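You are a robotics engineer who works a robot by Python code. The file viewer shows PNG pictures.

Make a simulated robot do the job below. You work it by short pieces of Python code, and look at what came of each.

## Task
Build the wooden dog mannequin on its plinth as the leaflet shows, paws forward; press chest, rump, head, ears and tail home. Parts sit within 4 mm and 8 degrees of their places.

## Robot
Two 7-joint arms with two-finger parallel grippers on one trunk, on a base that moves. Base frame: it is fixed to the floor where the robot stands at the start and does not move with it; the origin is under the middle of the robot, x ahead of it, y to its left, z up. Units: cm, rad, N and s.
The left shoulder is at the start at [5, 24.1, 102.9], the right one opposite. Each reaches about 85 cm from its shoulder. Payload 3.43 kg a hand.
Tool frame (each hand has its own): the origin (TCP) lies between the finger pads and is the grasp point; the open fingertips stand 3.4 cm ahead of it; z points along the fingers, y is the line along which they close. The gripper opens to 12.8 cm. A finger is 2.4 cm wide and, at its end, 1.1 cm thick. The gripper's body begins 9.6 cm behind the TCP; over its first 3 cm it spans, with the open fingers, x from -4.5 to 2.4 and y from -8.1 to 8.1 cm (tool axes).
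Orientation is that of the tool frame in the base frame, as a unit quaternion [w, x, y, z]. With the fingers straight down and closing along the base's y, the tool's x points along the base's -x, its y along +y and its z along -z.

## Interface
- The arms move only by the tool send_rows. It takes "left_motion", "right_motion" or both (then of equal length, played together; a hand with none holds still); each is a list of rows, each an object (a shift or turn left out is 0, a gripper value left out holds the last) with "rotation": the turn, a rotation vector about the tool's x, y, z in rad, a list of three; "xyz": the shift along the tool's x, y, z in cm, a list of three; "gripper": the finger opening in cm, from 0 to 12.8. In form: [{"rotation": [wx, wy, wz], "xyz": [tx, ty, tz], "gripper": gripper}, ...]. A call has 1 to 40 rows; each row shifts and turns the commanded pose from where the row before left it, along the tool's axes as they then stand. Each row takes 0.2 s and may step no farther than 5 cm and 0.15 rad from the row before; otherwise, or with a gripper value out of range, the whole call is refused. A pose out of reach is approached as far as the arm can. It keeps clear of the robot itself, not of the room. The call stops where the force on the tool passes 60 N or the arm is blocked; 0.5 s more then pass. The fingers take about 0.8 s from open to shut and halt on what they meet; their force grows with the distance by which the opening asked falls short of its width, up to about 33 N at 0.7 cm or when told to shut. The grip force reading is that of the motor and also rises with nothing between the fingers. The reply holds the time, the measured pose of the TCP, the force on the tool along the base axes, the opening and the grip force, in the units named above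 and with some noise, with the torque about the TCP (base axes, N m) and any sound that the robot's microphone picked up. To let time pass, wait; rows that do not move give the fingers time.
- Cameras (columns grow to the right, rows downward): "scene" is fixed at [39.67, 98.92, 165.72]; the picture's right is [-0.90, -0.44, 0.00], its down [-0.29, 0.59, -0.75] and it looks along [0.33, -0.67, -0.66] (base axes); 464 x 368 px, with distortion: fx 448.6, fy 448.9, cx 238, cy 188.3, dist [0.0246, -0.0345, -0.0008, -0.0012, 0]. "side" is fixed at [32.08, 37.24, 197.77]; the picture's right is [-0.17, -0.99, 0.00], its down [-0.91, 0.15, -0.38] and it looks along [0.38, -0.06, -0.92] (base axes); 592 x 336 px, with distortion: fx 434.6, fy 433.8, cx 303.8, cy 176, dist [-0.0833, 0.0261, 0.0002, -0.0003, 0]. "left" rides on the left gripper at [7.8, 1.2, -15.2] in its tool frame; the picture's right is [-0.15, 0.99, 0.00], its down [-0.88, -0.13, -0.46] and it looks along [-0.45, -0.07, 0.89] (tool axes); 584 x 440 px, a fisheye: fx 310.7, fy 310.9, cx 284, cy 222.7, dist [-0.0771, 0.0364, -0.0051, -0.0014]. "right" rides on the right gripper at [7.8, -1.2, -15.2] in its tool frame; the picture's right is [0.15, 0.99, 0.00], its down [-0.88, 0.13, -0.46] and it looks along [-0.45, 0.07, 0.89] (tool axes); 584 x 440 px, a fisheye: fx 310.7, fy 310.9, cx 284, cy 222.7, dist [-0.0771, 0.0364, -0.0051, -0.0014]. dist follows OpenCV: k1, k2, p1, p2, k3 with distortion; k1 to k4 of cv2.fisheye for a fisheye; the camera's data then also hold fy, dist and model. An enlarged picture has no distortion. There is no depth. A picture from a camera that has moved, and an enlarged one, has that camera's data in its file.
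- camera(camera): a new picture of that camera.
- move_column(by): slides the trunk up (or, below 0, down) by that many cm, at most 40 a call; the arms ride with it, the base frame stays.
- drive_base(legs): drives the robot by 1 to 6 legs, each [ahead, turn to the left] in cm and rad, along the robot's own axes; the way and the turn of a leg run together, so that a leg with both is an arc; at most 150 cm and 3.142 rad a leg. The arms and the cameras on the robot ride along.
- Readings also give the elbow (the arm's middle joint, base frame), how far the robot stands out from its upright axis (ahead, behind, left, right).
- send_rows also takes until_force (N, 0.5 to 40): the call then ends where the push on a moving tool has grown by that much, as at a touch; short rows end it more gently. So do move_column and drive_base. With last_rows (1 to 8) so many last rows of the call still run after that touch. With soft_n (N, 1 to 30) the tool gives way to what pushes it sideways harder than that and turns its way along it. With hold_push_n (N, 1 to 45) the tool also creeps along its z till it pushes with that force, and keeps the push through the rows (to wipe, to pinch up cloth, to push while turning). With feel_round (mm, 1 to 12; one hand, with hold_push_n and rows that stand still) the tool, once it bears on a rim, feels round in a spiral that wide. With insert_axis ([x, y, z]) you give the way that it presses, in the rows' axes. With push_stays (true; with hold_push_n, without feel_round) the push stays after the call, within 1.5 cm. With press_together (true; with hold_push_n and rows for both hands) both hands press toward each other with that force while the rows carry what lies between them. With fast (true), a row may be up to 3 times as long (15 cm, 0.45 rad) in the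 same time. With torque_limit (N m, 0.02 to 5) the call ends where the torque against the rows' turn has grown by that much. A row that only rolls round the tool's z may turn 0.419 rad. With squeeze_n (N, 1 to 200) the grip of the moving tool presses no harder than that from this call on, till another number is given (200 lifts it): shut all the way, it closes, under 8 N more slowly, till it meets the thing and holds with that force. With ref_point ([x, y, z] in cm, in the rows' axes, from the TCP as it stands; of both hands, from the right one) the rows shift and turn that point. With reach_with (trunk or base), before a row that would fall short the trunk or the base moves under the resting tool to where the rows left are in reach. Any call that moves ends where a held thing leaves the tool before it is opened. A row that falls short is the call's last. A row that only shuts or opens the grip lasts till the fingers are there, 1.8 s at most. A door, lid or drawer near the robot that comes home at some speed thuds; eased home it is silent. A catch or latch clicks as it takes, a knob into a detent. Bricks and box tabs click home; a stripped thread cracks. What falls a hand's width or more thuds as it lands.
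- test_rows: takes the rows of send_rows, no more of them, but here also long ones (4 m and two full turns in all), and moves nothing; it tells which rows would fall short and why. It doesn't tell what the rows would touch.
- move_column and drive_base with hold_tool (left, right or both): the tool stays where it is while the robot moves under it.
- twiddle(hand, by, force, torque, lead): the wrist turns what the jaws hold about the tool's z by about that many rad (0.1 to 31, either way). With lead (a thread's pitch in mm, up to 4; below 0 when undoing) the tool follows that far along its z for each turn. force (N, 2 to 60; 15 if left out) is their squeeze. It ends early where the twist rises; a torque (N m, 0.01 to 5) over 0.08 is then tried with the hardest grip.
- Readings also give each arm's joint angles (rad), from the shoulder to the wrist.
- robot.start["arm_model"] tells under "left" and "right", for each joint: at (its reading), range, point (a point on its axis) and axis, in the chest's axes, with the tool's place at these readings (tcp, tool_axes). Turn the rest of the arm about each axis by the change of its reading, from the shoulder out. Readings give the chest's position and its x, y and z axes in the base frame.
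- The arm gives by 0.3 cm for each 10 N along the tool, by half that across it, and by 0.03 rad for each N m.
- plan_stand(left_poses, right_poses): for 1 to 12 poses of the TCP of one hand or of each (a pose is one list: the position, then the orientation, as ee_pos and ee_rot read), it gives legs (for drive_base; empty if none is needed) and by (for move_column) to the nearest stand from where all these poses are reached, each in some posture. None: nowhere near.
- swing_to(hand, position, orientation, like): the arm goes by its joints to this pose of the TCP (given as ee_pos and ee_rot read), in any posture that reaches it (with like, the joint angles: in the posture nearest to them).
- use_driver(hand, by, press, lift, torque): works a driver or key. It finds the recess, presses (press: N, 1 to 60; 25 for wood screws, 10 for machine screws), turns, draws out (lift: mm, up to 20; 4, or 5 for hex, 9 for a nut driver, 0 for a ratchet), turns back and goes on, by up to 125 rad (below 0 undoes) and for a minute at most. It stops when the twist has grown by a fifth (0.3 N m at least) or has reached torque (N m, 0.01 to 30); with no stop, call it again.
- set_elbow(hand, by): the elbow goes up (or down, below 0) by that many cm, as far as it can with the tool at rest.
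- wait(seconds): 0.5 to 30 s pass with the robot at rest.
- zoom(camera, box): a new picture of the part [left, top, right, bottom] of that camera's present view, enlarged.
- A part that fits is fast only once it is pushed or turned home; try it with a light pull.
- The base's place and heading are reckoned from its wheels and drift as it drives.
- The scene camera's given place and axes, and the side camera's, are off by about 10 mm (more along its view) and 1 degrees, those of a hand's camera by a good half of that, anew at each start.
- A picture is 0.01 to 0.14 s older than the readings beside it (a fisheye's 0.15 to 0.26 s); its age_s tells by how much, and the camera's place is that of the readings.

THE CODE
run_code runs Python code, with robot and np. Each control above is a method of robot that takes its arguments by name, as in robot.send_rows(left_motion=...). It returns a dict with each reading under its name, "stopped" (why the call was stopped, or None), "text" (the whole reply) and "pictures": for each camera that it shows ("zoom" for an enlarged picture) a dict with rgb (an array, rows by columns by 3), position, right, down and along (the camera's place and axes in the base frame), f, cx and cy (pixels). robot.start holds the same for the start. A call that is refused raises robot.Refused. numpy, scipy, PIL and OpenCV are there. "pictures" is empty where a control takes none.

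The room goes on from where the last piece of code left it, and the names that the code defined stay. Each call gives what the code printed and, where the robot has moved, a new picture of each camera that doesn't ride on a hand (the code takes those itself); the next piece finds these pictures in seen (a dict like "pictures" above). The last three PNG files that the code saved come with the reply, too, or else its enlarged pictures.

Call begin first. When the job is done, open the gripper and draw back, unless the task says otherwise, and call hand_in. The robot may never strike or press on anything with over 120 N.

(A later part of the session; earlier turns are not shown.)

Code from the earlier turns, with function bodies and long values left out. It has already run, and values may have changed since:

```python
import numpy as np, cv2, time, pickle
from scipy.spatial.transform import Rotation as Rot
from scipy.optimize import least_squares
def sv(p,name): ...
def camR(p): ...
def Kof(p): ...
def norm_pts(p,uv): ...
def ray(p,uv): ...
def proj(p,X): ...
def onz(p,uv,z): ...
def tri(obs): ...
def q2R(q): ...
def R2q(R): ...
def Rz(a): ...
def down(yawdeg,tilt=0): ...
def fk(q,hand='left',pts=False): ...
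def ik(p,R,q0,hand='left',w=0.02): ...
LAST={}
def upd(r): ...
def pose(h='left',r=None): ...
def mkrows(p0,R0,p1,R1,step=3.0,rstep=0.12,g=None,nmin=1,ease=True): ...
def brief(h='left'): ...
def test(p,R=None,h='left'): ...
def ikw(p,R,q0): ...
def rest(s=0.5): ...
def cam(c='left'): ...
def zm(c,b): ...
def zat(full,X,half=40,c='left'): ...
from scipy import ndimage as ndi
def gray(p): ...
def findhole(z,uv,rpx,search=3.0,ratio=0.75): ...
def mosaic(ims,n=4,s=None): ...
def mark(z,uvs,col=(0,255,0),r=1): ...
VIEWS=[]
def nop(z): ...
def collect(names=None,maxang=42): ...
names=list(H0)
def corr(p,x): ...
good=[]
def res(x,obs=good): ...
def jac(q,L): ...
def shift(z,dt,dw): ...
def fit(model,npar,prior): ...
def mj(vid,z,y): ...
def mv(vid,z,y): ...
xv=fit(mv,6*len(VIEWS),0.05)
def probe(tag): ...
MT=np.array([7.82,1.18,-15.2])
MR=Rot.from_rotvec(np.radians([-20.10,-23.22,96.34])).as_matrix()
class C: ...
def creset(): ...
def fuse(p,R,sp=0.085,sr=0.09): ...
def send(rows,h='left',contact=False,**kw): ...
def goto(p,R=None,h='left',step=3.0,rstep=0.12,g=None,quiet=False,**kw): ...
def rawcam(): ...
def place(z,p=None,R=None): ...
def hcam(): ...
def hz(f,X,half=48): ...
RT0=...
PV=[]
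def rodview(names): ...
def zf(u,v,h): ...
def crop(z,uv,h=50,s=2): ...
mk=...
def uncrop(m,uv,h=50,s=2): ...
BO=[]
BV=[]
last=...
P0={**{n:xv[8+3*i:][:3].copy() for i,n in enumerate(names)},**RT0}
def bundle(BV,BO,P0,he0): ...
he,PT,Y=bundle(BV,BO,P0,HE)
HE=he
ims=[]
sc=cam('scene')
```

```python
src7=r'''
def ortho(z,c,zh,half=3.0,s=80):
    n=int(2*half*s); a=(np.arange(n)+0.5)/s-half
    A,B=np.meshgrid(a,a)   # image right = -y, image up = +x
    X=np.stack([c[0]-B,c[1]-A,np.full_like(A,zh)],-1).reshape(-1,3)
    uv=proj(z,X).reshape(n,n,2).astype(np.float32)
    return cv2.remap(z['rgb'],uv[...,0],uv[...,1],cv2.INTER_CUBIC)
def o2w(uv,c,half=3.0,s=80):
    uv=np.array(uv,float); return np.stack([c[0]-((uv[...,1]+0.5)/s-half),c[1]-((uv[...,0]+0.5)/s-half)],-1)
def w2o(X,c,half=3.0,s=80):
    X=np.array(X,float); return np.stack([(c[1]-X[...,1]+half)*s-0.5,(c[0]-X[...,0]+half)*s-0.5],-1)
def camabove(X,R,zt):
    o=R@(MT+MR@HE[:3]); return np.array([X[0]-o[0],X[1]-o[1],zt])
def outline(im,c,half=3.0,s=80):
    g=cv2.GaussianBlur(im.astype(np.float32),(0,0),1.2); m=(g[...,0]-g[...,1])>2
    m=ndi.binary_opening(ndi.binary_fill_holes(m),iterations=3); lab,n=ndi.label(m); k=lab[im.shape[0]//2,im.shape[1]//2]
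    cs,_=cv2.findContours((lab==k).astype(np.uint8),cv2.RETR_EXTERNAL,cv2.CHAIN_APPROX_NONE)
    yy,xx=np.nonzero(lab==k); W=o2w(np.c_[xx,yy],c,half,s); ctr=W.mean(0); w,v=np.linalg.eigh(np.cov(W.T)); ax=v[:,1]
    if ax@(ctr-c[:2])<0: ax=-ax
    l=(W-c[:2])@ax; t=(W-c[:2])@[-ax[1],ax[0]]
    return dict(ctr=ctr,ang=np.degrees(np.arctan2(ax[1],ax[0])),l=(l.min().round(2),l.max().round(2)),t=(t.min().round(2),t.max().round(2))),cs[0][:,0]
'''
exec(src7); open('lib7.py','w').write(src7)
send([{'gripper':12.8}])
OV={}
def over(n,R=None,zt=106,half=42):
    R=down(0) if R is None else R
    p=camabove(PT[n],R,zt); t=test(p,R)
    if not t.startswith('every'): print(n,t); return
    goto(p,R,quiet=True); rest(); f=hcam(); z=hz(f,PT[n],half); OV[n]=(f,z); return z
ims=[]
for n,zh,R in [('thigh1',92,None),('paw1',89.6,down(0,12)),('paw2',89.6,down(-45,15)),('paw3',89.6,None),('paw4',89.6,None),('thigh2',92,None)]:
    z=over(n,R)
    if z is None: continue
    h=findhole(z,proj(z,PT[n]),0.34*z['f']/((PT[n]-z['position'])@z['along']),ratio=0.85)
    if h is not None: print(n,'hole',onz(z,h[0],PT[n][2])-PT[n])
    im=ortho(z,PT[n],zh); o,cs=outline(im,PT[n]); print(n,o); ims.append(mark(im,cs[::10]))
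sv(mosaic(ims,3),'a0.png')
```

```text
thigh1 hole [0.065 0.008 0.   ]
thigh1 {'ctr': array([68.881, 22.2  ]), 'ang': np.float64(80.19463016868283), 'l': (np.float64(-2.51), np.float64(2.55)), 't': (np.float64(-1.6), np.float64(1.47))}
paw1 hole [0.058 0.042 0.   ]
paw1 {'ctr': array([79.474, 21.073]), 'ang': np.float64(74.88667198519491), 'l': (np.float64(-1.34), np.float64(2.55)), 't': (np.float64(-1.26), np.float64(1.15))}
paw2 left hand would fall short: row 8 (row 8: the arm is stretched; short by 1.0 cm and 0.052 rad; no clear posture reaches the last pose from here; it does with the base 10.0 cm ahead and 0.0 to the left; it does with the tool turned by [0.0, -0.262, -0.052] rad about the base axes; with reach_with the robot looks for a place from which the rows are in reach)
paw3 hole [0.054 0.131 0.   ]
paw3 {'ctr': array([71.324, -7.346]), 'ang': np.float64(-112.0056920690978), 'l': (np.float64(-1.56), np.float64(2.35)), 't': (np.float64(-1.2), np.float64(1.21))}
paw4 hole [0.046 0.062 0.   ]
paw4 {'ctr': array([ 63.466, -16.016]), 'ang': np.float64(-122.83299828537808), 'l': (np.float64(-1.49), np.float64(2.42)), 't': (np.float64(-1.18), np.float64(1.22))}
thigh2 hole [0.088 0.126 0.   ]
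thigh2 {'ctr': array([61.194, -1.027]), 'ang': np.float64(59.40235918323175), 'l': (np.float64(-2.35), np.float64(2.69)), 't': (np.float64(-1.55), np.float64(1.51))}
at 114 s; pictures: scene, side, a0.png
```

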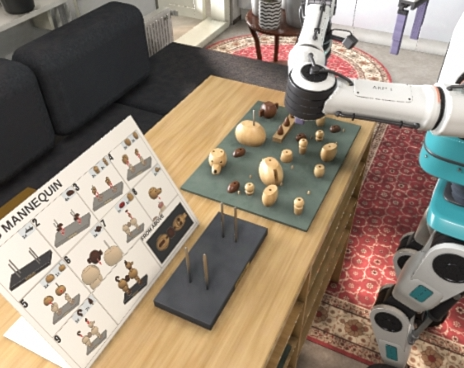

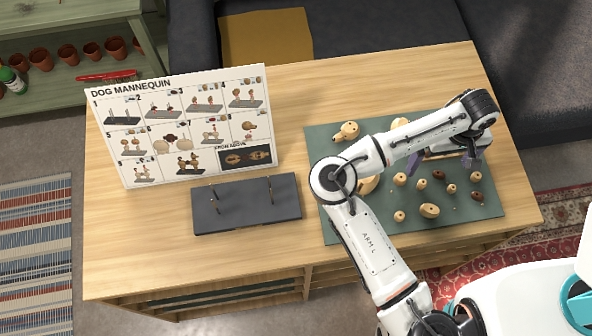

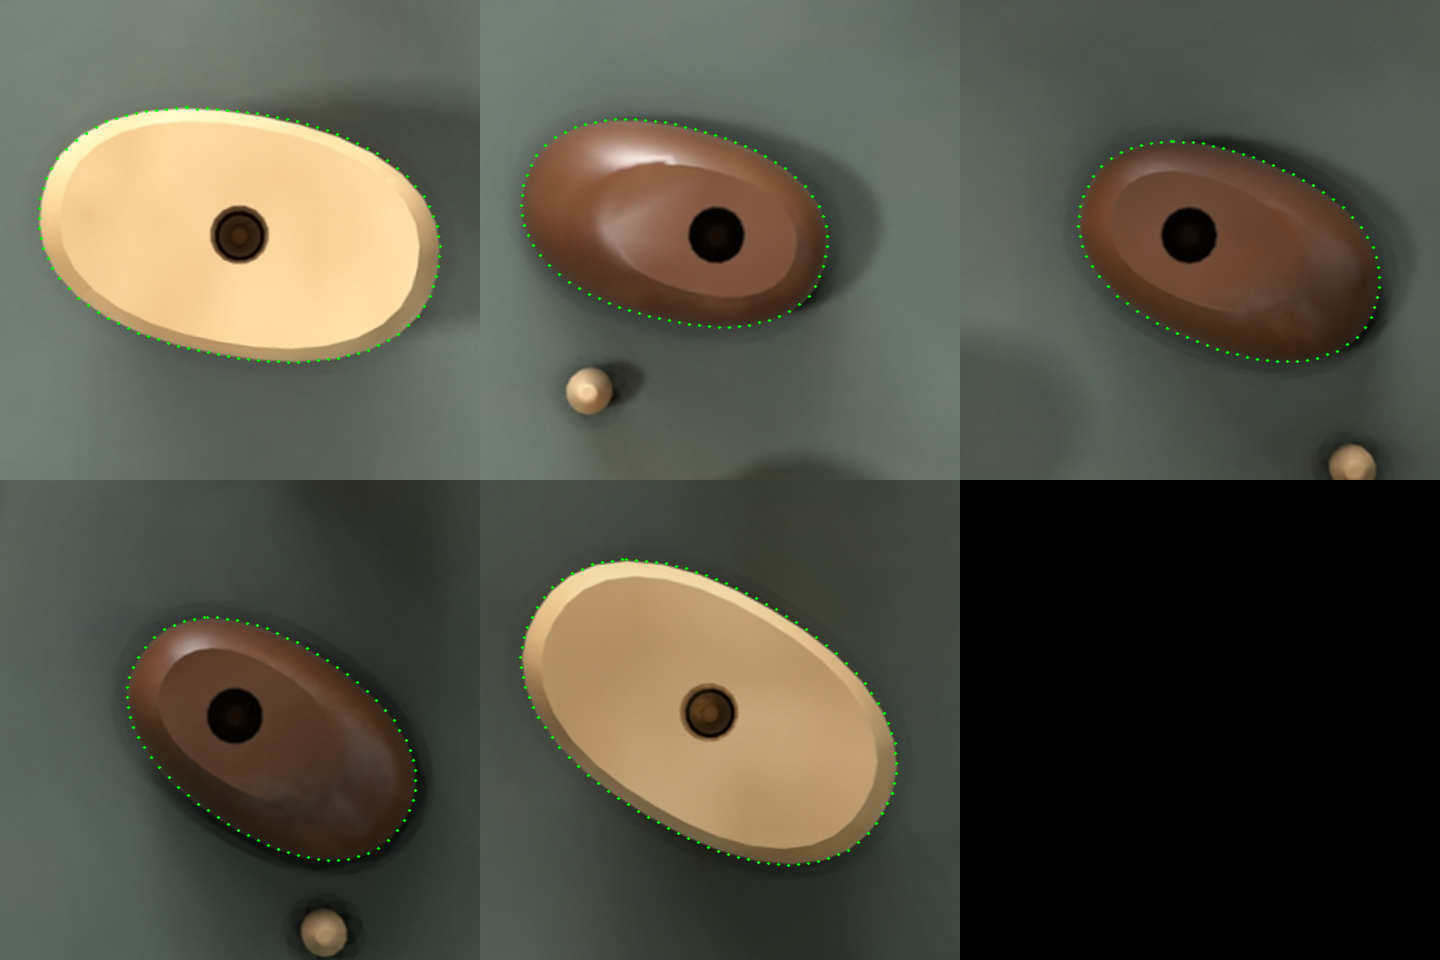

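```python
goto([64.5,11,100],down(0),g=0.3); rest(); f=hcam(); sv(mark(f,[proj(f,[64.5+a,11+b,89]) for a in(-1.2,1.2) for b in (-1.3,1.3)]),'a0.png')
def lower(dz,step=0.1,lim=4,base=None):
    """step down in small rows, reading the mean force after each; stops at lim N"""
    n=int(round(dz/step)); out=[]
    for i in range(n):
        r=send([{'xyz':list(map(float,C.R.T@[0,0,-step]))},{},{},{}],contact=True)
        F=np.array(r['left_force']); out.append((round(C.p[2],2),F))
        if abs(F[2])>lim or np.hypot(F[0],F[1])>lim or r['stopped']: break
    return out
goto([64.5,11,93.2],step=2); rest()
for o in lower(1.6,0.1,4): print(o)
brief(); print(LAST['text'])
goto(C.p+[0,0,14])
```

```text
t=115.8 left p=[64.4  10.88 99.98] w=[ 0.23  0.   -0.11] F=[1.6, -0.1, -0.2] M=[0.01, 0.04, 0.0] op=0.23 gf=0.2 stop=None
t=117.9 left p=[64.45 11.06 93.12] w=[ 0.34  0.   -0.11] F=[0.5, 0.2, -0.2] M=[-0.06, 0.0, 0.01] op=0.23 gf=0.1 stop=None
(np.float64(93.09), array([-0.8, -0.9, -0.1]))
(np.float64(92.99), array([0.3, 0.9, 0.2]))
(np.float64(92.89), array([-0.1,  0.4,  0.5]))
(np.float64(92.79), array([ 0. ,  0.8, -0.3]))
(np.float64(92.69), array([ 0.5, -0.3, -0.4]))
(np.float64(92.59), array([-0.5,  0.1, -0.1]))
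(np.float64(92.49), array([ 1.2, -0.1, -0.4]))
(np.float64(92.39), array([-0.7, -0.1, -1.7]))
(np.float64(92.29), array([ 1.8, -0.4,  1. ]))
(np.float64(92.19), array([-0.3,  0.2,  2.7]))
(np.float64(92.09), array([-1.1,  0. ,  4.6]))
t=128.3 left p=[64.4  11.03 92.29] w=[ 0.23  0.   -0.11] F=[-1.1, 0.0, 4.6] M=[-0.01, 0.05, -0.03] op=0.22 gf=0.0 stop=None
time_s: 128.3
left_ee_pos: [64.4, 11.03, 92.29]
left_ee_rot: [0.0, 0.001, 1.0, 0.002]
left_force: [-1.1, 0.0, 4.6]
left_mean force: [-0.19, 0.99, 5.01]
left_moment: [-0.01, 0.05, -0.03]
left_opening: 0.22
left_gripper_force: 0.0
left_joint angles: [1.375, 0.951, -1.559, 2.096, 1.398, -1.504, 1.229]
left_elbow: [52.66, 38.54, 118.6]
right_ee_pos: [52.07, -41.99, 110.58]
right_ee_rot: [0.0, 0.125, 0.992, 0.0]
right_force: [-0.7, -0.1, 0.0]
right_mean force: [-0.12, 0.46, 0.35]
right_moment: [0.01, -0.01, 0.01]
right_opening: 12.78
right_gripper_force: 0.1
right_joint angles: [2.403, 1.368, -1.986, 2.286, -1.183, 1.772, -2.049]
right_elbow: [31.25, -62.46, 127.32]
left joints allow a turn about the tool's z of: [4.189, -1.745]
trunk travel left (down, up): [-39.5, 0.6]
robot x, y, heading: [24.42, -7.66, -0.078]
stands out: [42.8, 28.0, 54.0, 60.6]
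chest position: [24.56, -7.63, 122.01]
chest axes: [[0.9969, -0.079, 0.0004], [0.079, 0.9969, 0.0001], [-0.0004, -0.0001, 1.0]]
stops so far: 1
t=130.2 left p=[ 64.36  11.06 106.13] w=[ 0.34  0.   -0.11] F=[0.6, 0.4, 0.1] M=[-0.02, -0.01, 0.02] op=0.23 gf=0.1 stop=None
at 130 s; pictures: scene, side, a0.png
```

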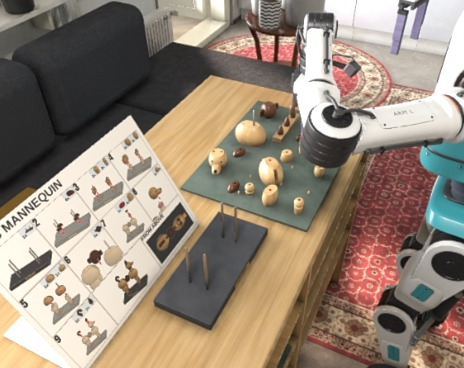

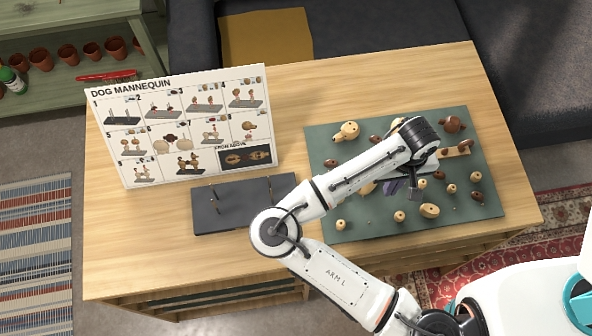

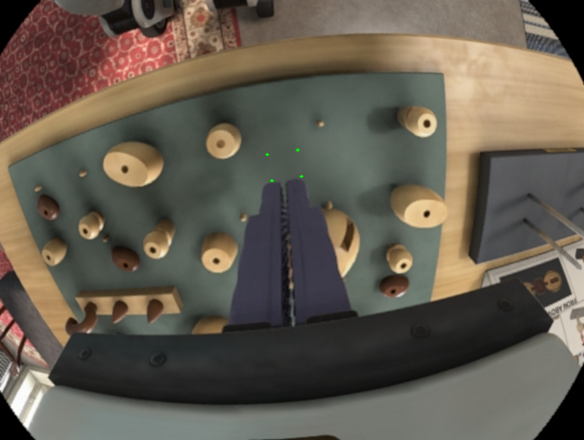

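```python
def mf(): return np.array(LAST.get('left_mean force',LAST['left_force']))
def lower(dz,step=0.1,lim=4,latlim=None,v=True):
    n=int(round(dz/step)); out=[]; latlim=latlim or lim
    for i in range(n):
        r=send([{'xyz':list(map(float,C.R.T@[0,0,-step]))},{},{},{},{}],contact=True)
        F=mf(); out.append((round(float(C.p[2]),2),F))
        if v: print('  z',out[-1][0],F,LAST['left_moment'],LAST['left_opening'])
        if abs(F[2])>lim or np.hypot(F[0],F[1])>latlim or r['stopped']: return False
    return True
goto([64,30,108],quiet=True); goto([68,45.3,107],quiet=True); goto([68,45.3,94.8],step=2); rest()
lower(1.4,0.1,3)
goto(C.p+[0,0,14])
```

```text
t=136.4 left p=[68.1  45.07 94.79] w=[ 0.11  0.11 -0.11] F=[0.4, -0.8, -0.4] M=[0.0, 0.05, 0.06] op=0.23 gf=0.0 stop=None
  z 94.7 [0.14 0.09 0.08] [-0.01, 0.0, -0.02] 0.23
  z 94.6 [ 0.07 -0.02 -0.06] [-0.03, -0.01, 0.03] 0.23
  z 94.5 [-0.02 -0.08  0.1 ] [-0.03, 0.02, 0.03] 0.23
  z 94.4 [ 0.13  0.03 -0.1 ] [0.0, -0.02, 0.01] 0.23
  z 94.3 [ 0.16 -0.04  0.02] [-0.02, 0.04, 0.02] 0.23
  z 94.2 [-0.06  0.16 -0.16] [-0.03, 0.03, -0.01] 0.23
  z 94.1 [-0.37  0.21 -0.22] [0.0, -0.01, 0.02] 0.23
  z 94.0 [ 0.05  0.22 -0.31] [-0.03, 0.05, -0.02] 0.23
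  z 93.9 [-0.29  0.13  0.24] [0.0, -0.01, -0.01] 0.23
  z 93.8 [-0.05  0.17  0.47] [0.02, -0.02, 0.04] 0.23
  z 93.7 [ 0.38 -0.01  1.54] [-0.03, -0.03, 0.01] 0.23
  z 93.6 [-0.08  0.45  4.35] [-0.01, 0.06, -0.03] 0.23
t=151.9 left p=[ 68.22  45.18 107.68] w=[ 0.    0.   -0.11] F=[-0.8, -0.2, 0.7] M=[0.03, 0.0, 0.03] op=0.23 gf=0.0 stop=None
at 152 s; pictures: scene, side
```

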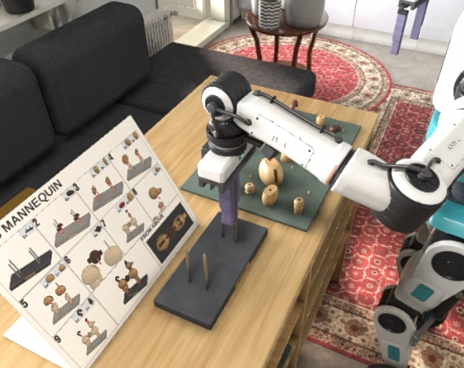

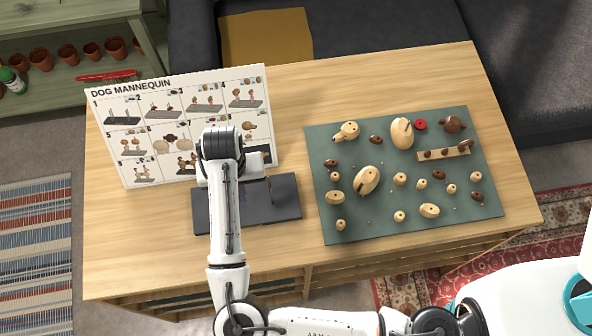

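```python
src8=r'''
TH=np.linspace(0,2*np.pi,72,endpoint=False); CIR=np.c_[np.cos(TH),np.sin(TH),0*TH]
def rodhull(z,X,r=0.295,rt=0.14,tl=0.4,L=2.0):
    top=proj(z,np.r_[X+CIR*rt,X+CIR*r-[0,0,tl]]); low=proj(z,X+CIR*r-[0,0,L])
    h=cv2.convexHull(np.r_[top,low].astype(np.float32),returnPoints=False)[:,0]; P=np.r_[top,low]; pts=[]; nr=[]
    for a,b in zip(h,np.roll(h,-1)):
        if a>=len(top) and b>=len(top): continue
        d=P[b]-P[a]; l=np.linalg.norm(d)
        if l<1e-6: continue
        k=max(1,int(l/4))
        for t in (np.arange(k)+.5)/k: pts.append(P[a]+d*t); nr.append(np.r_[d[1]/l,-d[0]/l,min(l/k,4) if k==1 else 1.5])
    return np.array(pts),np.array(nr)
def fitoutline(z,pts,nr,rng=14):
    g=cv2.GaussianBlur(z['rgb'].astype(np.float32),(0,0),1.0)
    gx=cv2.Sobel(g,cv2.CV_32F,1,0)/8; gy=cv2.Sobel(g,cv2.CV_32F,0,1)/8
    def sc(d):
        P=(pts[None]+d[:,None]).astype(np.float32)
        a=cv2.remap(gx,P[...,0],P[...,1],cv2.INTER_LINEAR); b=cv2.remap(gy,P[...,0],P[...,1],cv2.INTER_LINEAR)
        return (np.sqrt(np.linalg.norm(a*nr[None,:,0,None]+b*nr[None,:,1,None],axis=2))*nr[:,2]).sum(1)/nr[:,2].sum()
    a=np.arange(-rng,rng+.1,0.5); D=np.stack(np.meshgrid(a,a),-1).reshape(-1,2); s=sc(D); return D[s.argmax()],s.max()
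def findrod(z,X,rng=16,**kw):
    pts,nr=rodhull(z,X,**kw); d,s=fitoutline(z,pts,nr,rng); return proj(z,X)+d,pts+d,s
'''
exec(src8); open('lib8.py','w').write(src8)
PV2=[(n,place(z,*z['tool'])) for n,z in PV]
for tl in [0.3,0.4,0.5,0.6]:
    e=[];S=[]
    for (n,z),(n_,zo),m in zip(PV2,PV,mk):
        uv,pt,s=findrod(z,PT[n],tl=tl); e.append(uv-uncrop(m,proj(zo,RT0[n]))); S.append(s)
    print(tl,np.mean(S),np.mean(e,0),np.std(e,0))
ims=[]
for n,z in PV2:
    uv,pt,s=findrod(z,PT[n],tl=0.45); ims.append(crop(mark(z,np.r_[[uv],pt[::2]],r=0.5),uv))
sv(mosaic(ims,7),'a0.png')
```

```text
0.3 4.2190570992768555 [-0.221  0.699] [0.495 1.105]
0.4 4.066987746703847 [-0.371  2.024] [0.981 2.066]
0.5 3.971324864857634 [-0.496  1.699] [1.533 2.728]
0.6 3.873738643349589 [-0.346  2.049] [1.993 2.815]
at 152 s; pictures: a0.png
```

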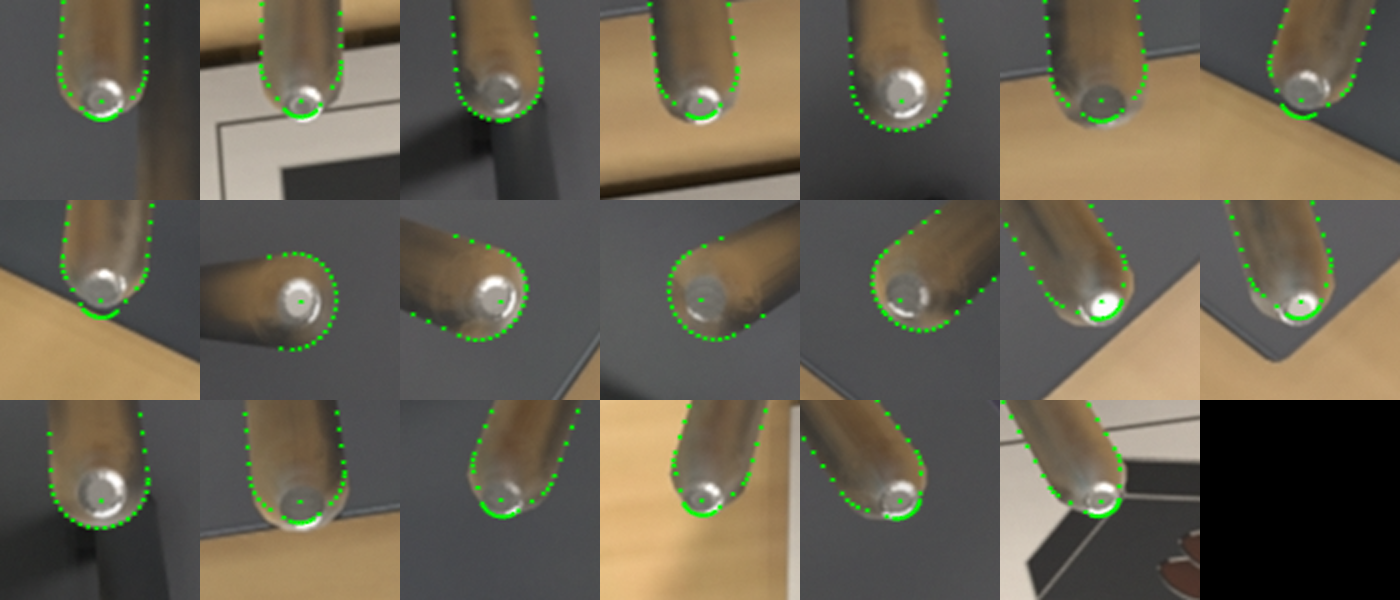

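```python
src9=r'''
ZM=88.93; ZP=90.38; FT=3.4
def findrod(z,X,rng=18,r=0.3,rt=0.135,tl=0.3,L=2.0):
    pts,nr=rodhull(z,X,r,rt,tl,L); d,s=fitoutline(z,pts,nr,rng); return proj(z,X)+d,pts+d,s
def T(v): return C.p+C.R@np.array(v,float)
def toT(X): return C.R.T@(np.array(X,float)-C.p)
def seehole(f,X,half=48,r=0.34,search=2.0):
    z=hz(f,X,half); rp=r*z['f']/((X-z['position'])@z['along'])
    for ratio in (0.8,0.88,0.7,0.6):
        h=findhole(z,proj(z,X),rp,search=search,ratio=ratio)
        if h is not None:
            P=onz(z,h[2],X[2])[:,:2]; c=onz(z,h[0],X[2]); rr=np.linalg.norm(P-c[:2],axis=1)
            if rr.std()<0.02: return c,rr.mean(),z,mark(z,np.r_[[h[0]],h[2][::3]])
    print('no hole found'); return None,None,z,mark(z,[proj(z,X)],(255,0,0),2)
def footprint(z,p,R,g,zh):
    P=[]
    for s in(-1,1):
        for a in np.linspace(-1.2,1.2,9):
            for b in (0,1.1): P.append(p+R@[a,s*(g/2+b),0])
        for b in np.linspace(0,1.1,5):
            for a in (-1.2,1.2): P.append(p+R@[a,s*(g/2+b),0])
    P=np.array(P); P[:,2]=zh; return proj(z,P)
def travel(p,R,zs=108,g=None):
    if C.p[2]<zs-0.05: goto([C.p[0],C.p[1],zs],quiet=True)
    goto([p[0],p[1],max(zs,p[2])],R,g=g,quiet=True,rstep=0.14)
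    if p[2]<zs: goto(p,R,quiet=True,step=2.5)
    rest()
def u2(deg): return np.array([np.cos(np.radians(deg)),np.sin(np.radians(deg)),0])
'''
exec(src9); open('lib9.py','w').write(src9)
n='paw3'; ang=-112.0; R=down(ang+90); g=5.0
c=PT[n]+0.54*u2(ang)
travel([c[0],c[1],99],R,g=g); brief()
f=hcam(); X,rr,z,im=seehole(f,PT[n]); print(X,X-PT[n],rr)
c=X+0.54*u2(ang)
z2=hz(f,c,70); sv(mosaic([im,mark(z2,footprint(z2,c,R,g,ZM))]),'a0.png')
```

```text
t=158.8 left p=[71.16 -7.44 98.96] w=[  0.12   0.23 -21.9 ] F=[-0.1, 0.1, 0.2] M=[-0.03, 0.03, -0.01] op=5.05 gf=0.1 stop=None
[71.481 -6.988 90.586] [ 0.013 -0.014  0.   ] 0.3422170915389409
at 159 s; pictures: scene, side, a0.png
```

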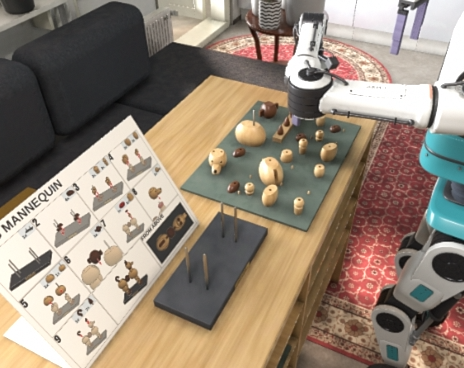

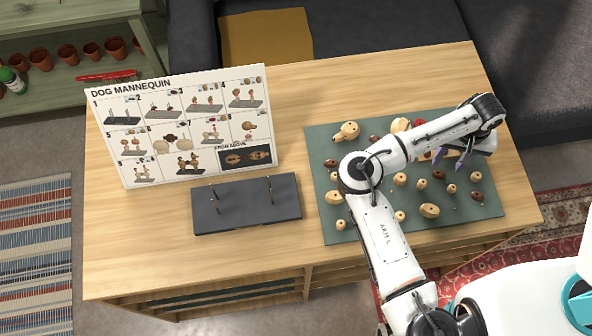

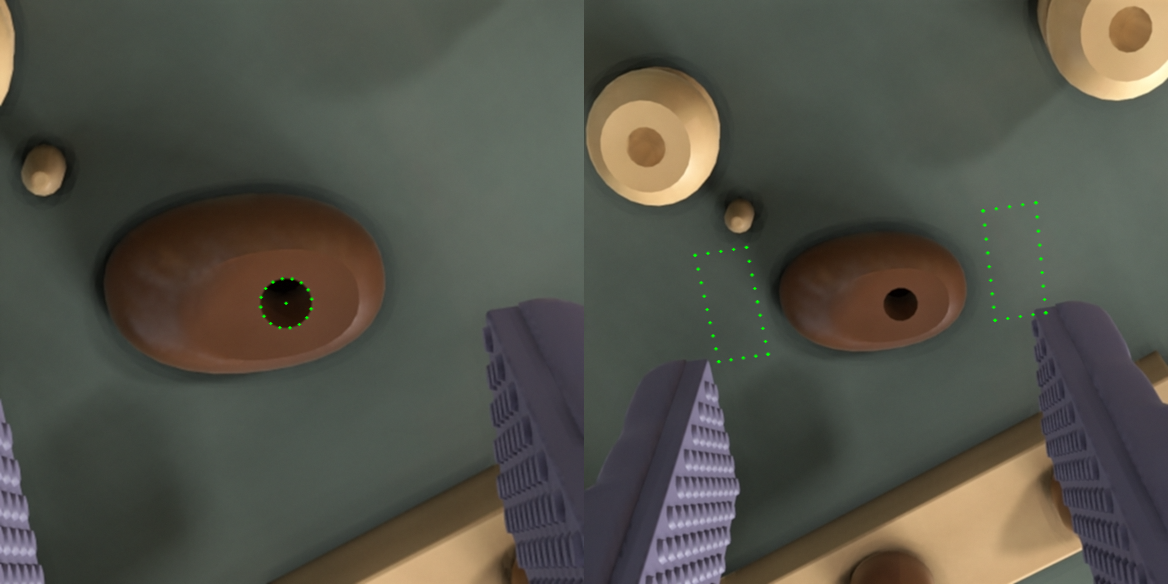

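```python
goto([c[0],c[1],ZM+FT+0.2],step=1.5); rest(); print(mf())
f=hcam(); X1,rr,z,im1=seehole(f,X); print('before',toT(X1),rr)
send([{'gripper':0.0}],squeeze_n=10); rest(0.8); brief(); print(mf())
f=hcam(); X2,rr,z,im2=seehole(f,X); hT=toT(X2); print('gripped',hT,rr)
goto(C.p+[0,0,2.5],step=0.5); rest(); print(mf())
f=hcam(); X3,rr,z,im3=seehole(f,T(hT)); print('lifted',toT(X3),rr)
sv(mosaic([im1,im2,im3],3),'a0.png')
```

```text
t=160.7 left p=[71.34 -7.55 92.56] w=[  0.12   0.35 -21.9 ] F=[0.3, -0.2, -0.5] M=[0.0, -0.02, 0.02] op=5.05 gf=0.2 stop=None
[ 0.02 -0.03  0.27]
before [0.076 0.595 1.951] 0.34333945715156394
t=163.5 left p=[71.44 -7.59 92.47] w=[ -0.23  -0.12 -21.9 ] F=[-0.8, 0.6, -0.2] M=[-0.01, 0.0, -0.02] op=3.77 gf=9.0 stop=None
[-0.1  -0.22  0.11]
gripped [0.098 0.574 1.951] 0.34309725655472684
t=165.4 left p=[71.38 -7.48 94.99] w=[ -0.23  -0.12 -21.9 ] F=[0.7, 0.5, 0.4] M=[-0.02, -0.02, 0.01] op=3.77 gf=9.3 stop=None
[ 0.49 -0.18  0.12]
lifted [0.097 0.574 1.951] 0.3424725468291041
at 166 s; pictures: scene, side, a0.png
```

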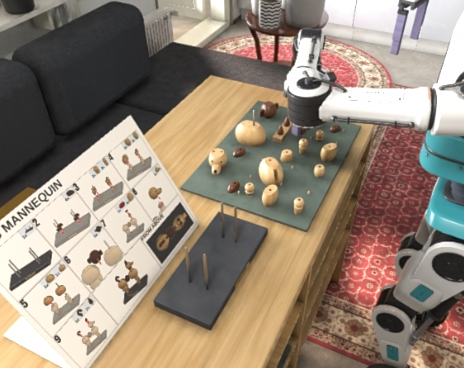

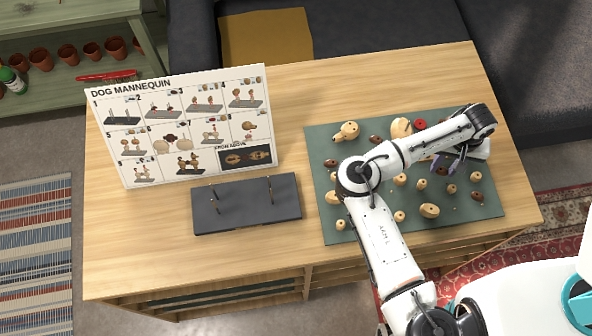

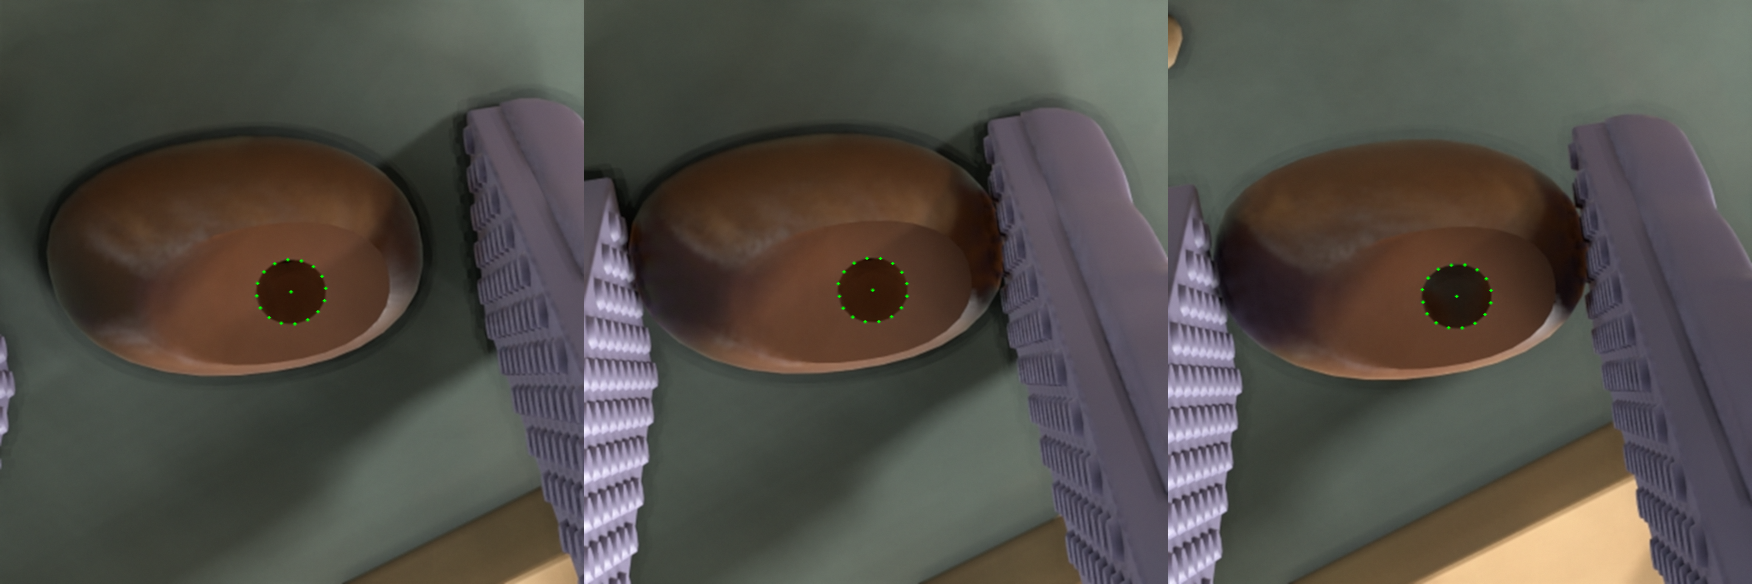

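```python
SIB={'FF':'FN','FN':'FF','RF':'RN','RN':'RF'}
def seerod(f,n,X=None,**kw):
    X=PT[n] if X is None else X
    z=hz(f,X,48); uv,pt,s=findrod(z,X,**kw); return onz(z,uv,X[2]),s,z,mark(z,np.r_[[uv],pt[::2]],r=0.7)
def posefor(X,R,bT,gap): return np.array(X)+[0,0,gap]-R@bT
hT=toT(X3); bT=hT+[0,0,1.65]; rod='FF'; R=down(0.2)
travel(posefor(PT[rod],R,bT,3.0),R,zs=109)
f=hcam(); ims=[]
for n in (rod,SIB[rod]):
    X,s,z,im=seerod(f,n); print(n,X-PT[n],s); ims.append(im)
    if n==rod: d=X-PT[n]
goto(posefor(PT[rod]+d,R,bT,0.4),step=1); rest(); f=hcam()
X,s,z,im=seerod(f,SIB[rod]); print('sib',X-PT[SIB[rod]],s); ims.append(im)
X3,rr,z,im=seehole(f,T(hT)); print('held',toT(X3),rr); ims.append(im)
sv(mosaic(ims,2),'a0.png')
sc=cam('scene'); sv(zat(sc,PT[rod]+[-0.5,0.8,0.5],38,'scene'),'a1.png')
```

```text
FF [-0.196 -0.004  0.   ] 2.8383137755172285
FN [-0.079  0.005  0.   ] 3.1194975331759416
t=174.3 left p=[ 73.5   37.71 104.89] w=[ 0.   -0.11  0.23] F=[0.5, -0.5, 0.2] M=[0.01, 0.0, -0.01] op=3.76 gf=9.3 stop=None
sib [-0.14   0.009  0.   ] 3.1324117708090093
held [0.093 0.572 1.951] 0.34223051977450775
at 175 s; pictures: scene, side, a0.png, a1.png
```

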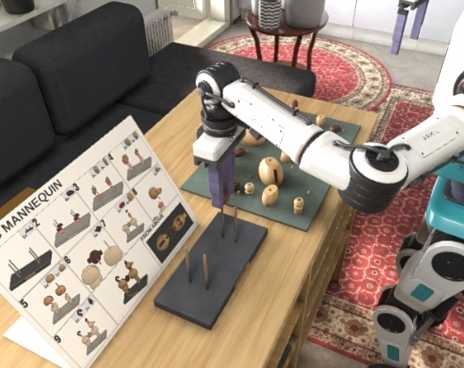

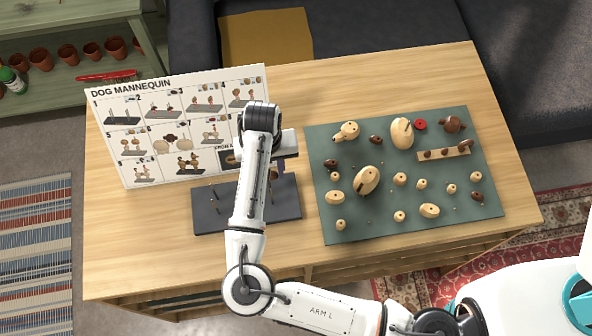

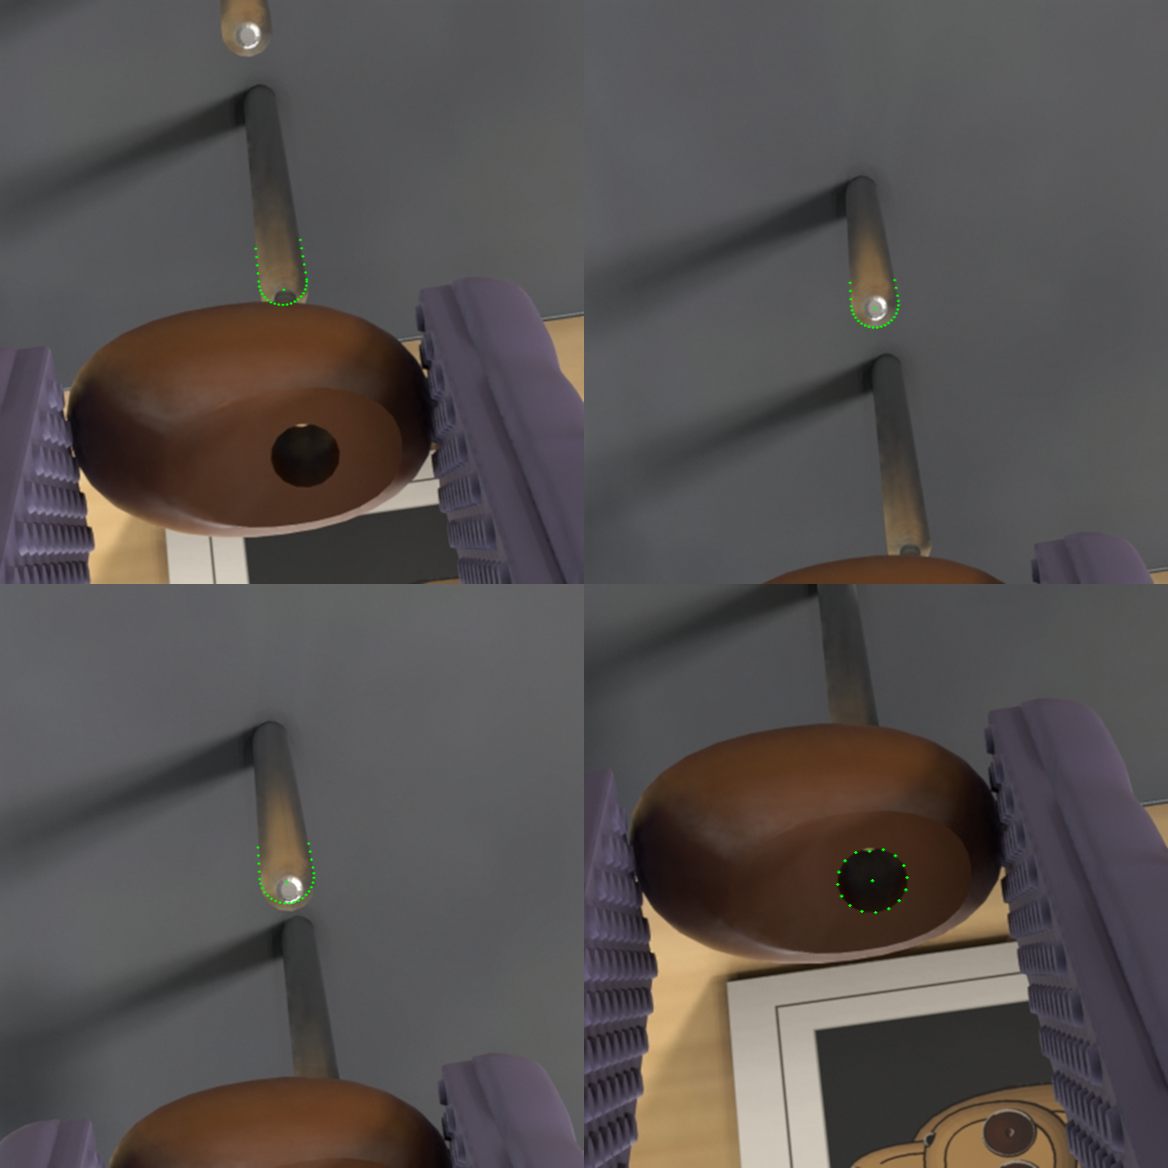

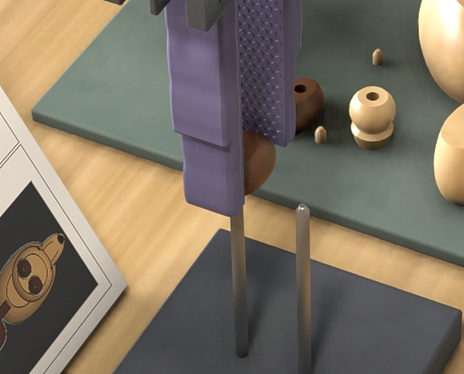

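```python
src10=r'''
def findrod(z,X,rng=18,r=0.3,rt=0.135,tl=0.3,L=2.0):
    pts,nr=rodhull(z,X,r,rt,tl,L)
    ci=proj(z,X+CIR[::2]*0.145); cn=ci-ci.mean(0); cn/=np.linalg.norm(cn,axis=1)[:,None]
    g=z['rgb'].astype(np.float32); ch=(g[...,0]-g[...,2])/(g[...,0]+g[...,2]+30)*200
    zz={'rgb':np.dstack([ch,np.minimum(g[...,1],130)*0.3,0*ch])}
    d,s=fitoutline(zz,np.r_[pts,ci],np.r_[nr,np.c_[cn,np.full(len(cn),1.2)]],rng); return proj(z,X)+d,np.r_[pts,ci]+d,s
'''
exec(src10); open('lib10.py','w').write(src10)
e=[findrod(z,PT[n])[0]-uncrop(m,proj(zo,RT0[n])) for (n,z),(n_,zo),m in zip(PV2,PV,mk)]; print(np.round(e,1).T)
X,s,z,im=seerod(f,SIB[rod]); d=X-PT[SIB[rod]]; print(d,s)
goto(posefor(PT[rod]+d,R,bT,0.4),step=1); rest(); f=hcam()
X,s,z,im=seerod(f,SIB[rod]); print('sib',X-PT[SIB[rod]],'err',X-PT[SIB[rod]]+PT[rod]-T(bT)); sv(im,'a0.png')
```

```text
[[-0.9 -1.2  0.5 -0.   0.1 -0.  -0.6  0.1 -0.6  0.2  0.9 -0.2  0.1 -0.8 -0.1 -0.2 -0.2  0.7  0.3  0.4]
 [ 1.   0.7  1.4  0.7  0.3  1.   1.4  2.1  0.2  1.7 -1.2 -0.5  1.   1.6  0.7  1.7  1.3  1.1  0.8  1.5]]
[-0.058  0.014  0.   ] 2.379775979449175
t=175.4 left p=[ 73.62  37.82 104.95] w=[ 0.   -0.11  0.23] F=[0.0, 0.2, -0.2] M=[0.02, 0.0, -0.02] op=3.76 gf=9.0 stop=None
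sib [-0.107  0.043  0.   ] err [-0.072  0.022 -0.38 ]
at 176 s; pictures: scene, side, a0.png
```

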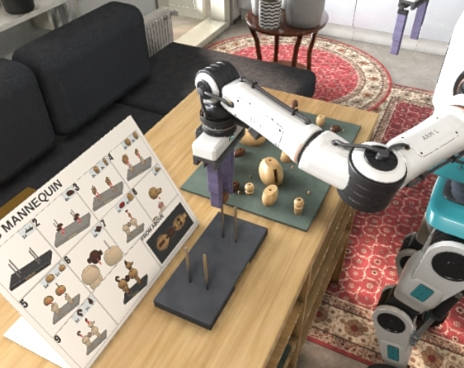

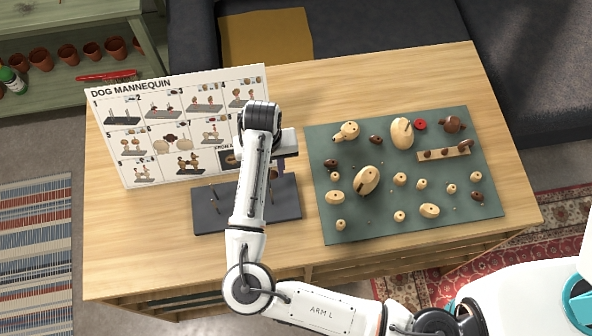

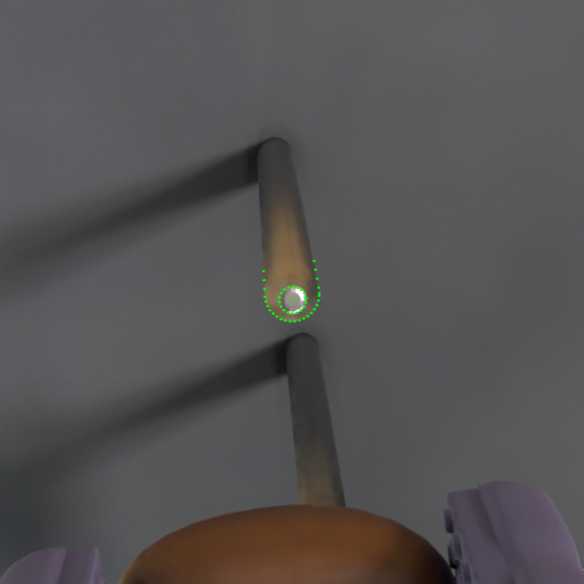

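```python
def nudge(d,**kw): return send([{'xyz':list(map(float,C.R.T@np.array(d,float)))},{},{},{}],contact=True,**kw)
nudge([-0.06,0.02,0]); rest(); f=hcam()
X,s,z,im=seerod(f,SIB[rod]); print('err',X-PT[SIB[rod]]+PT[rod]-T(bT))
ok=lower(1.4,0.15,2.5); print(ok,T(bT))
f=hcam(); sv(hz(f,T(hT),48),'a0.png')
```

```text
err [ 0.059 -0.025 -0.38 ]
  z 104.89 [-0.12  0.08 -0.11] [-0.03, 0.0, 0.03] 3.76
  z 104.74 [ 0.15 -0.19 -0.1 ] [0.0, -0.01, 0.02] 3.76
  z 104.59 [ 0.06 -0.07 -0.1 ] [-0.03, 0.03, 0.02] 3.76
  z 104.44 [-0.03 -0.14 -0.12] [0.03, -0.01, -0.03] 3.76
  z 104.29 [-0.19  0.09  0.11] [0.01, 0.0, -0.01] 3.76
  z 104.14 [-0.06  0.    0.21] [0.0, 0.02, -0.03] 3.76
  z 103.99 [-0.13  0.17  0.13] [0.03, 0.03, -0.02] 3.76
  z 103.84 [-0.07 -0.27  0.23] [0.0, 0.02, 0.03] 3.76
  z 103.69 [-0.18 -0.1   0.09] [-0.02, 0.01, -0.02] 3.76
True [ 73.424  38.369 100.084]
at 187 s; pictures: scene, side, a0.png
```

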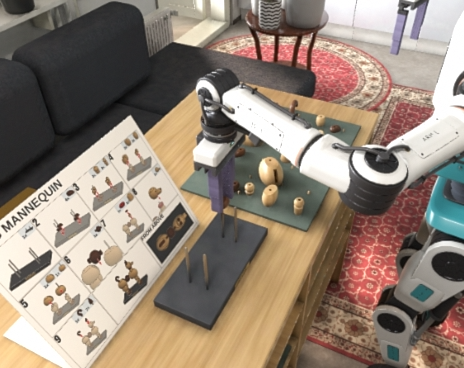

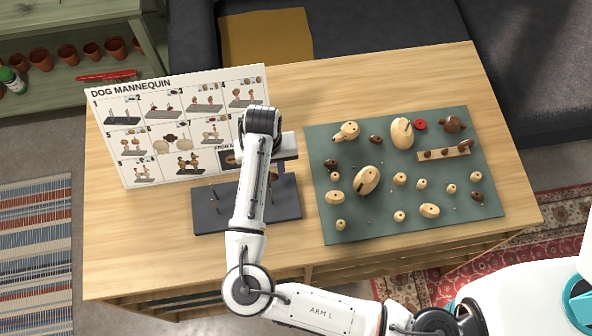

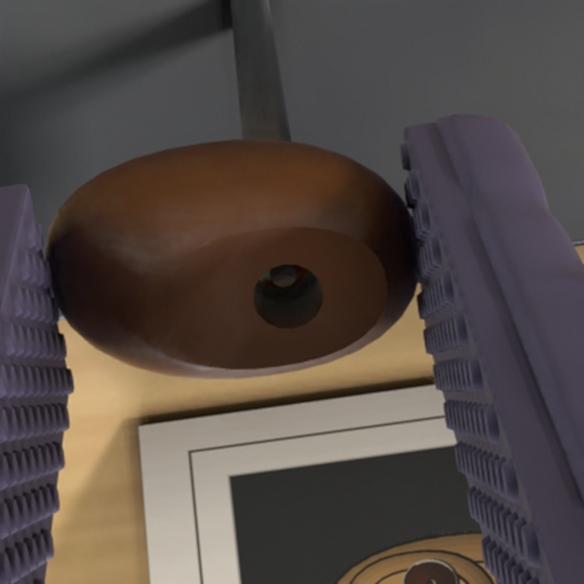

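```python
src11=r'''
def slide(zt,step=0.6,fine=0.1,zone=0.4,lim=2.0,over=0.4,v=False,mid=3.5):
    """lower the TCP toward zt, giving way to side loads; ends at a touch near zt"""
    lat=np.zeros(3); log=[]
    while True:
        rem=C.p[2]-zt
        if rem<-over: print('no touch'); ok=None; break
        s=min(step,rem-zone) if rem>zone+fine else fine
        d=lat+[0,0,-s]; k=2 if s>0.3 else 1
        r=send([{'xyz':list(map(float,C.R.T@d/k))}]*k+[{}]*4,contact=True)
        F=mf(); log.append(np.r_[C.p,F])
        if v: print('  ',C.p,F,LAST['left_opening'])
        lat=np.r_[np.clip(F[:2]*0.025,-0.08,0.08),0]*(np.hypot(F[0],F[1])>0.6)
        if r['stopped']: ok=False; break
        if rem-s<=zone+0.01 and F[2]>lim: ok=True; break
        if F[2]>mid or np.hypot(F[0],F[1])>6: print('unexpected force'); ok=False; break
    log=np.array(log); print('slide',ok,'end',log[-1],'target',round(zt,2),'max lat',np.hypot(log[:,3],log[:,4]).max().round(2),'max Fz before',log[:-1,5].max().round(2) if len(log)>1 else None)
    return ok
'''
exec(src11); open('lib11.py','w').write(src11)
ok=slide(ZP+bT[2],v=True)
f=hcam(); sv(hz(f,T(hT),55),'a0.png')
```

```text
[ 73.518  37.795 103.086] [-0.12  0.05 -0.1 ] 3.76
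   [ 73.518  37.795 102.486] [-0.09 -0.16 -0.15] 3.76
   [ 73.518  37.795 101.886] [ 0.03 -0.04 -0.06] 3.76
   [ 73.518  37.795 101.286] [ 0.24 -0.02  0.04] 3.76
   [ 73.518  37.795 100.686] [-0.04 -0.02 -0.51] 3.76
   [ 73.518  37.795 100.086] [ 0.04 -0.38  0.32] 3.76
   [73.518 37.795 99.486] [-0.08  0.1   0.03] 3.76
   [73.518 37.795 98.886] [ 0.15 -0.23 -0.05] 3.76
   [73.518 37.795 98.286] [0.1  0.16 0.16] 3.76
   [73.518 37.795 97.686] [-0.08 -0.08  0.04] 3.76
   [73.518 37.795 97.086] [ 0.16 -0.17  0.19] 3.76
   [73.518 37.795 96.486] [-0.32  0.03 -0.39] 3.76
   [73.518 37.795 95.886] [ 0.13 -0.26  0.16] 3.76
   [73.518 37.795 95.286] [-0.07  0.15 -0.09] 3.76
   [73.518 37.795 94.686] [ 0.25 -0.07 -0.19] 3.76
   [73.518 37.795 94.381] [ 0.   -0.22  0.01] 3.76
   [73.518 37.795 94.281] [ 0.09 -0.06 -0.14] 3.76
   [73.518 37.795 94.181] [ 0.18 -0.11  0.14] 3.76
   [73.518 37.795 94.081] [-0.09  0.46 -0.19] 3.76
   [73.518 37.795 93.981] [-0.19  0.    0.22] 3.76
   [73.518 37.795 93.881] [-0.11  0.4   3.3 ] 3.75
slide True end [73.518 37.795 93.881 -0.11   0.4    3.3  ] target 93.98 max lat 0.47 max Fz before 0.32
at 213 s; pictures: scene, side, a0.png
```

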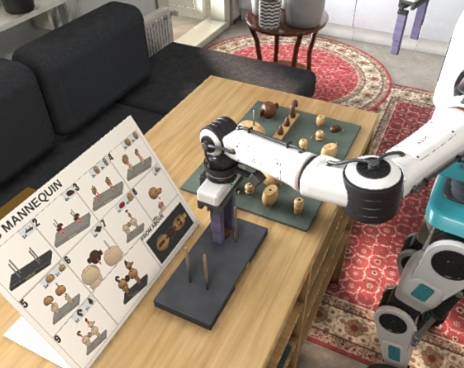

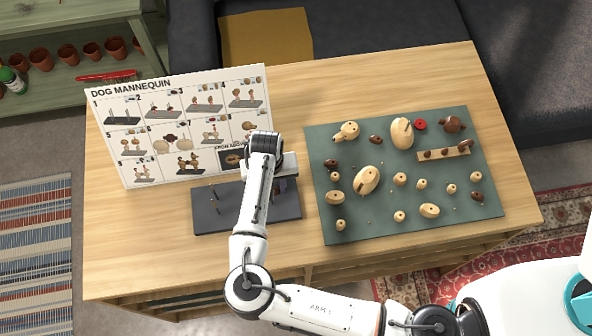

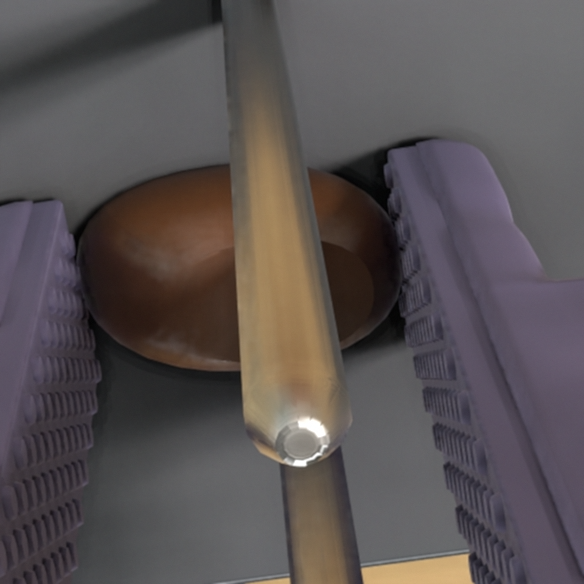

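```python
def release(g,zup=108):
    nudge([0,0,0.06])
    o=LAST['left_opening']
    send([{'gripper':float(o+(g-o)*t)} for t in (0.5,1)]+[{}]*3,contact=True)
    print('released',LAST['left_opening'],mf())
    goto(C.p+[0,0,2],step=0.7,quiet=True); goto([C.p[0],C.p[1],zup],step=2.5,quiet=True)
release(5.2,107)
goto([78,38,107],quiet=True); rest(); f=hcam()
X=np.r_[PT['FF'][:2],ZP+0.6]; z=hz(f,X,48); im=ortho(z,X,ZP+0.6); o,cs=outline(im,X); print(o); sv(mark(im,cs[::10]),'a0.png')
n='paw4'; ang=-122.8; R=down(ang+90); g=5.0
c=PT[n]+0.54*u2(ang)
travel([c[0],c[1],97],R,g=g); brief()
f=hcam(); X,rr,z,im=seehole(f,PT[n]); print(X,X-PT[n],rr)
c=X+0.54*u2(ang)+0.25*u2(ang+90)
z2=hz(f,c,70); sv(mosaic([im,mark(z2,footprint(z2,c,R,g,ZM))]),'a1.png')
```

```text
released 5.15 [ 0.24 -0.21 -0.02]
{'ctr': array([73.501, 37.832]), 'ang': np.float64(-95.6985949189887), 'l': (np.float64(-1.45), np.float64(2.5)), 't': (np.float64(-1.31), np.float64(1.81))}
t=228.6 left p=[ 63.36 -16.    96.92] w=[  0.12   0.23 -32.88] F=[-0.8, -0.5, -0.4] M=[-0.01, 0.01, 0.01] op=4.96 gf=0.0 stop=None
[ 63.792 -15.606  90.624] [0.091 0.009 0.   ] 0.3411406977368565
at 229 s; pictures: scene, side, a0.png, a1.png
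```

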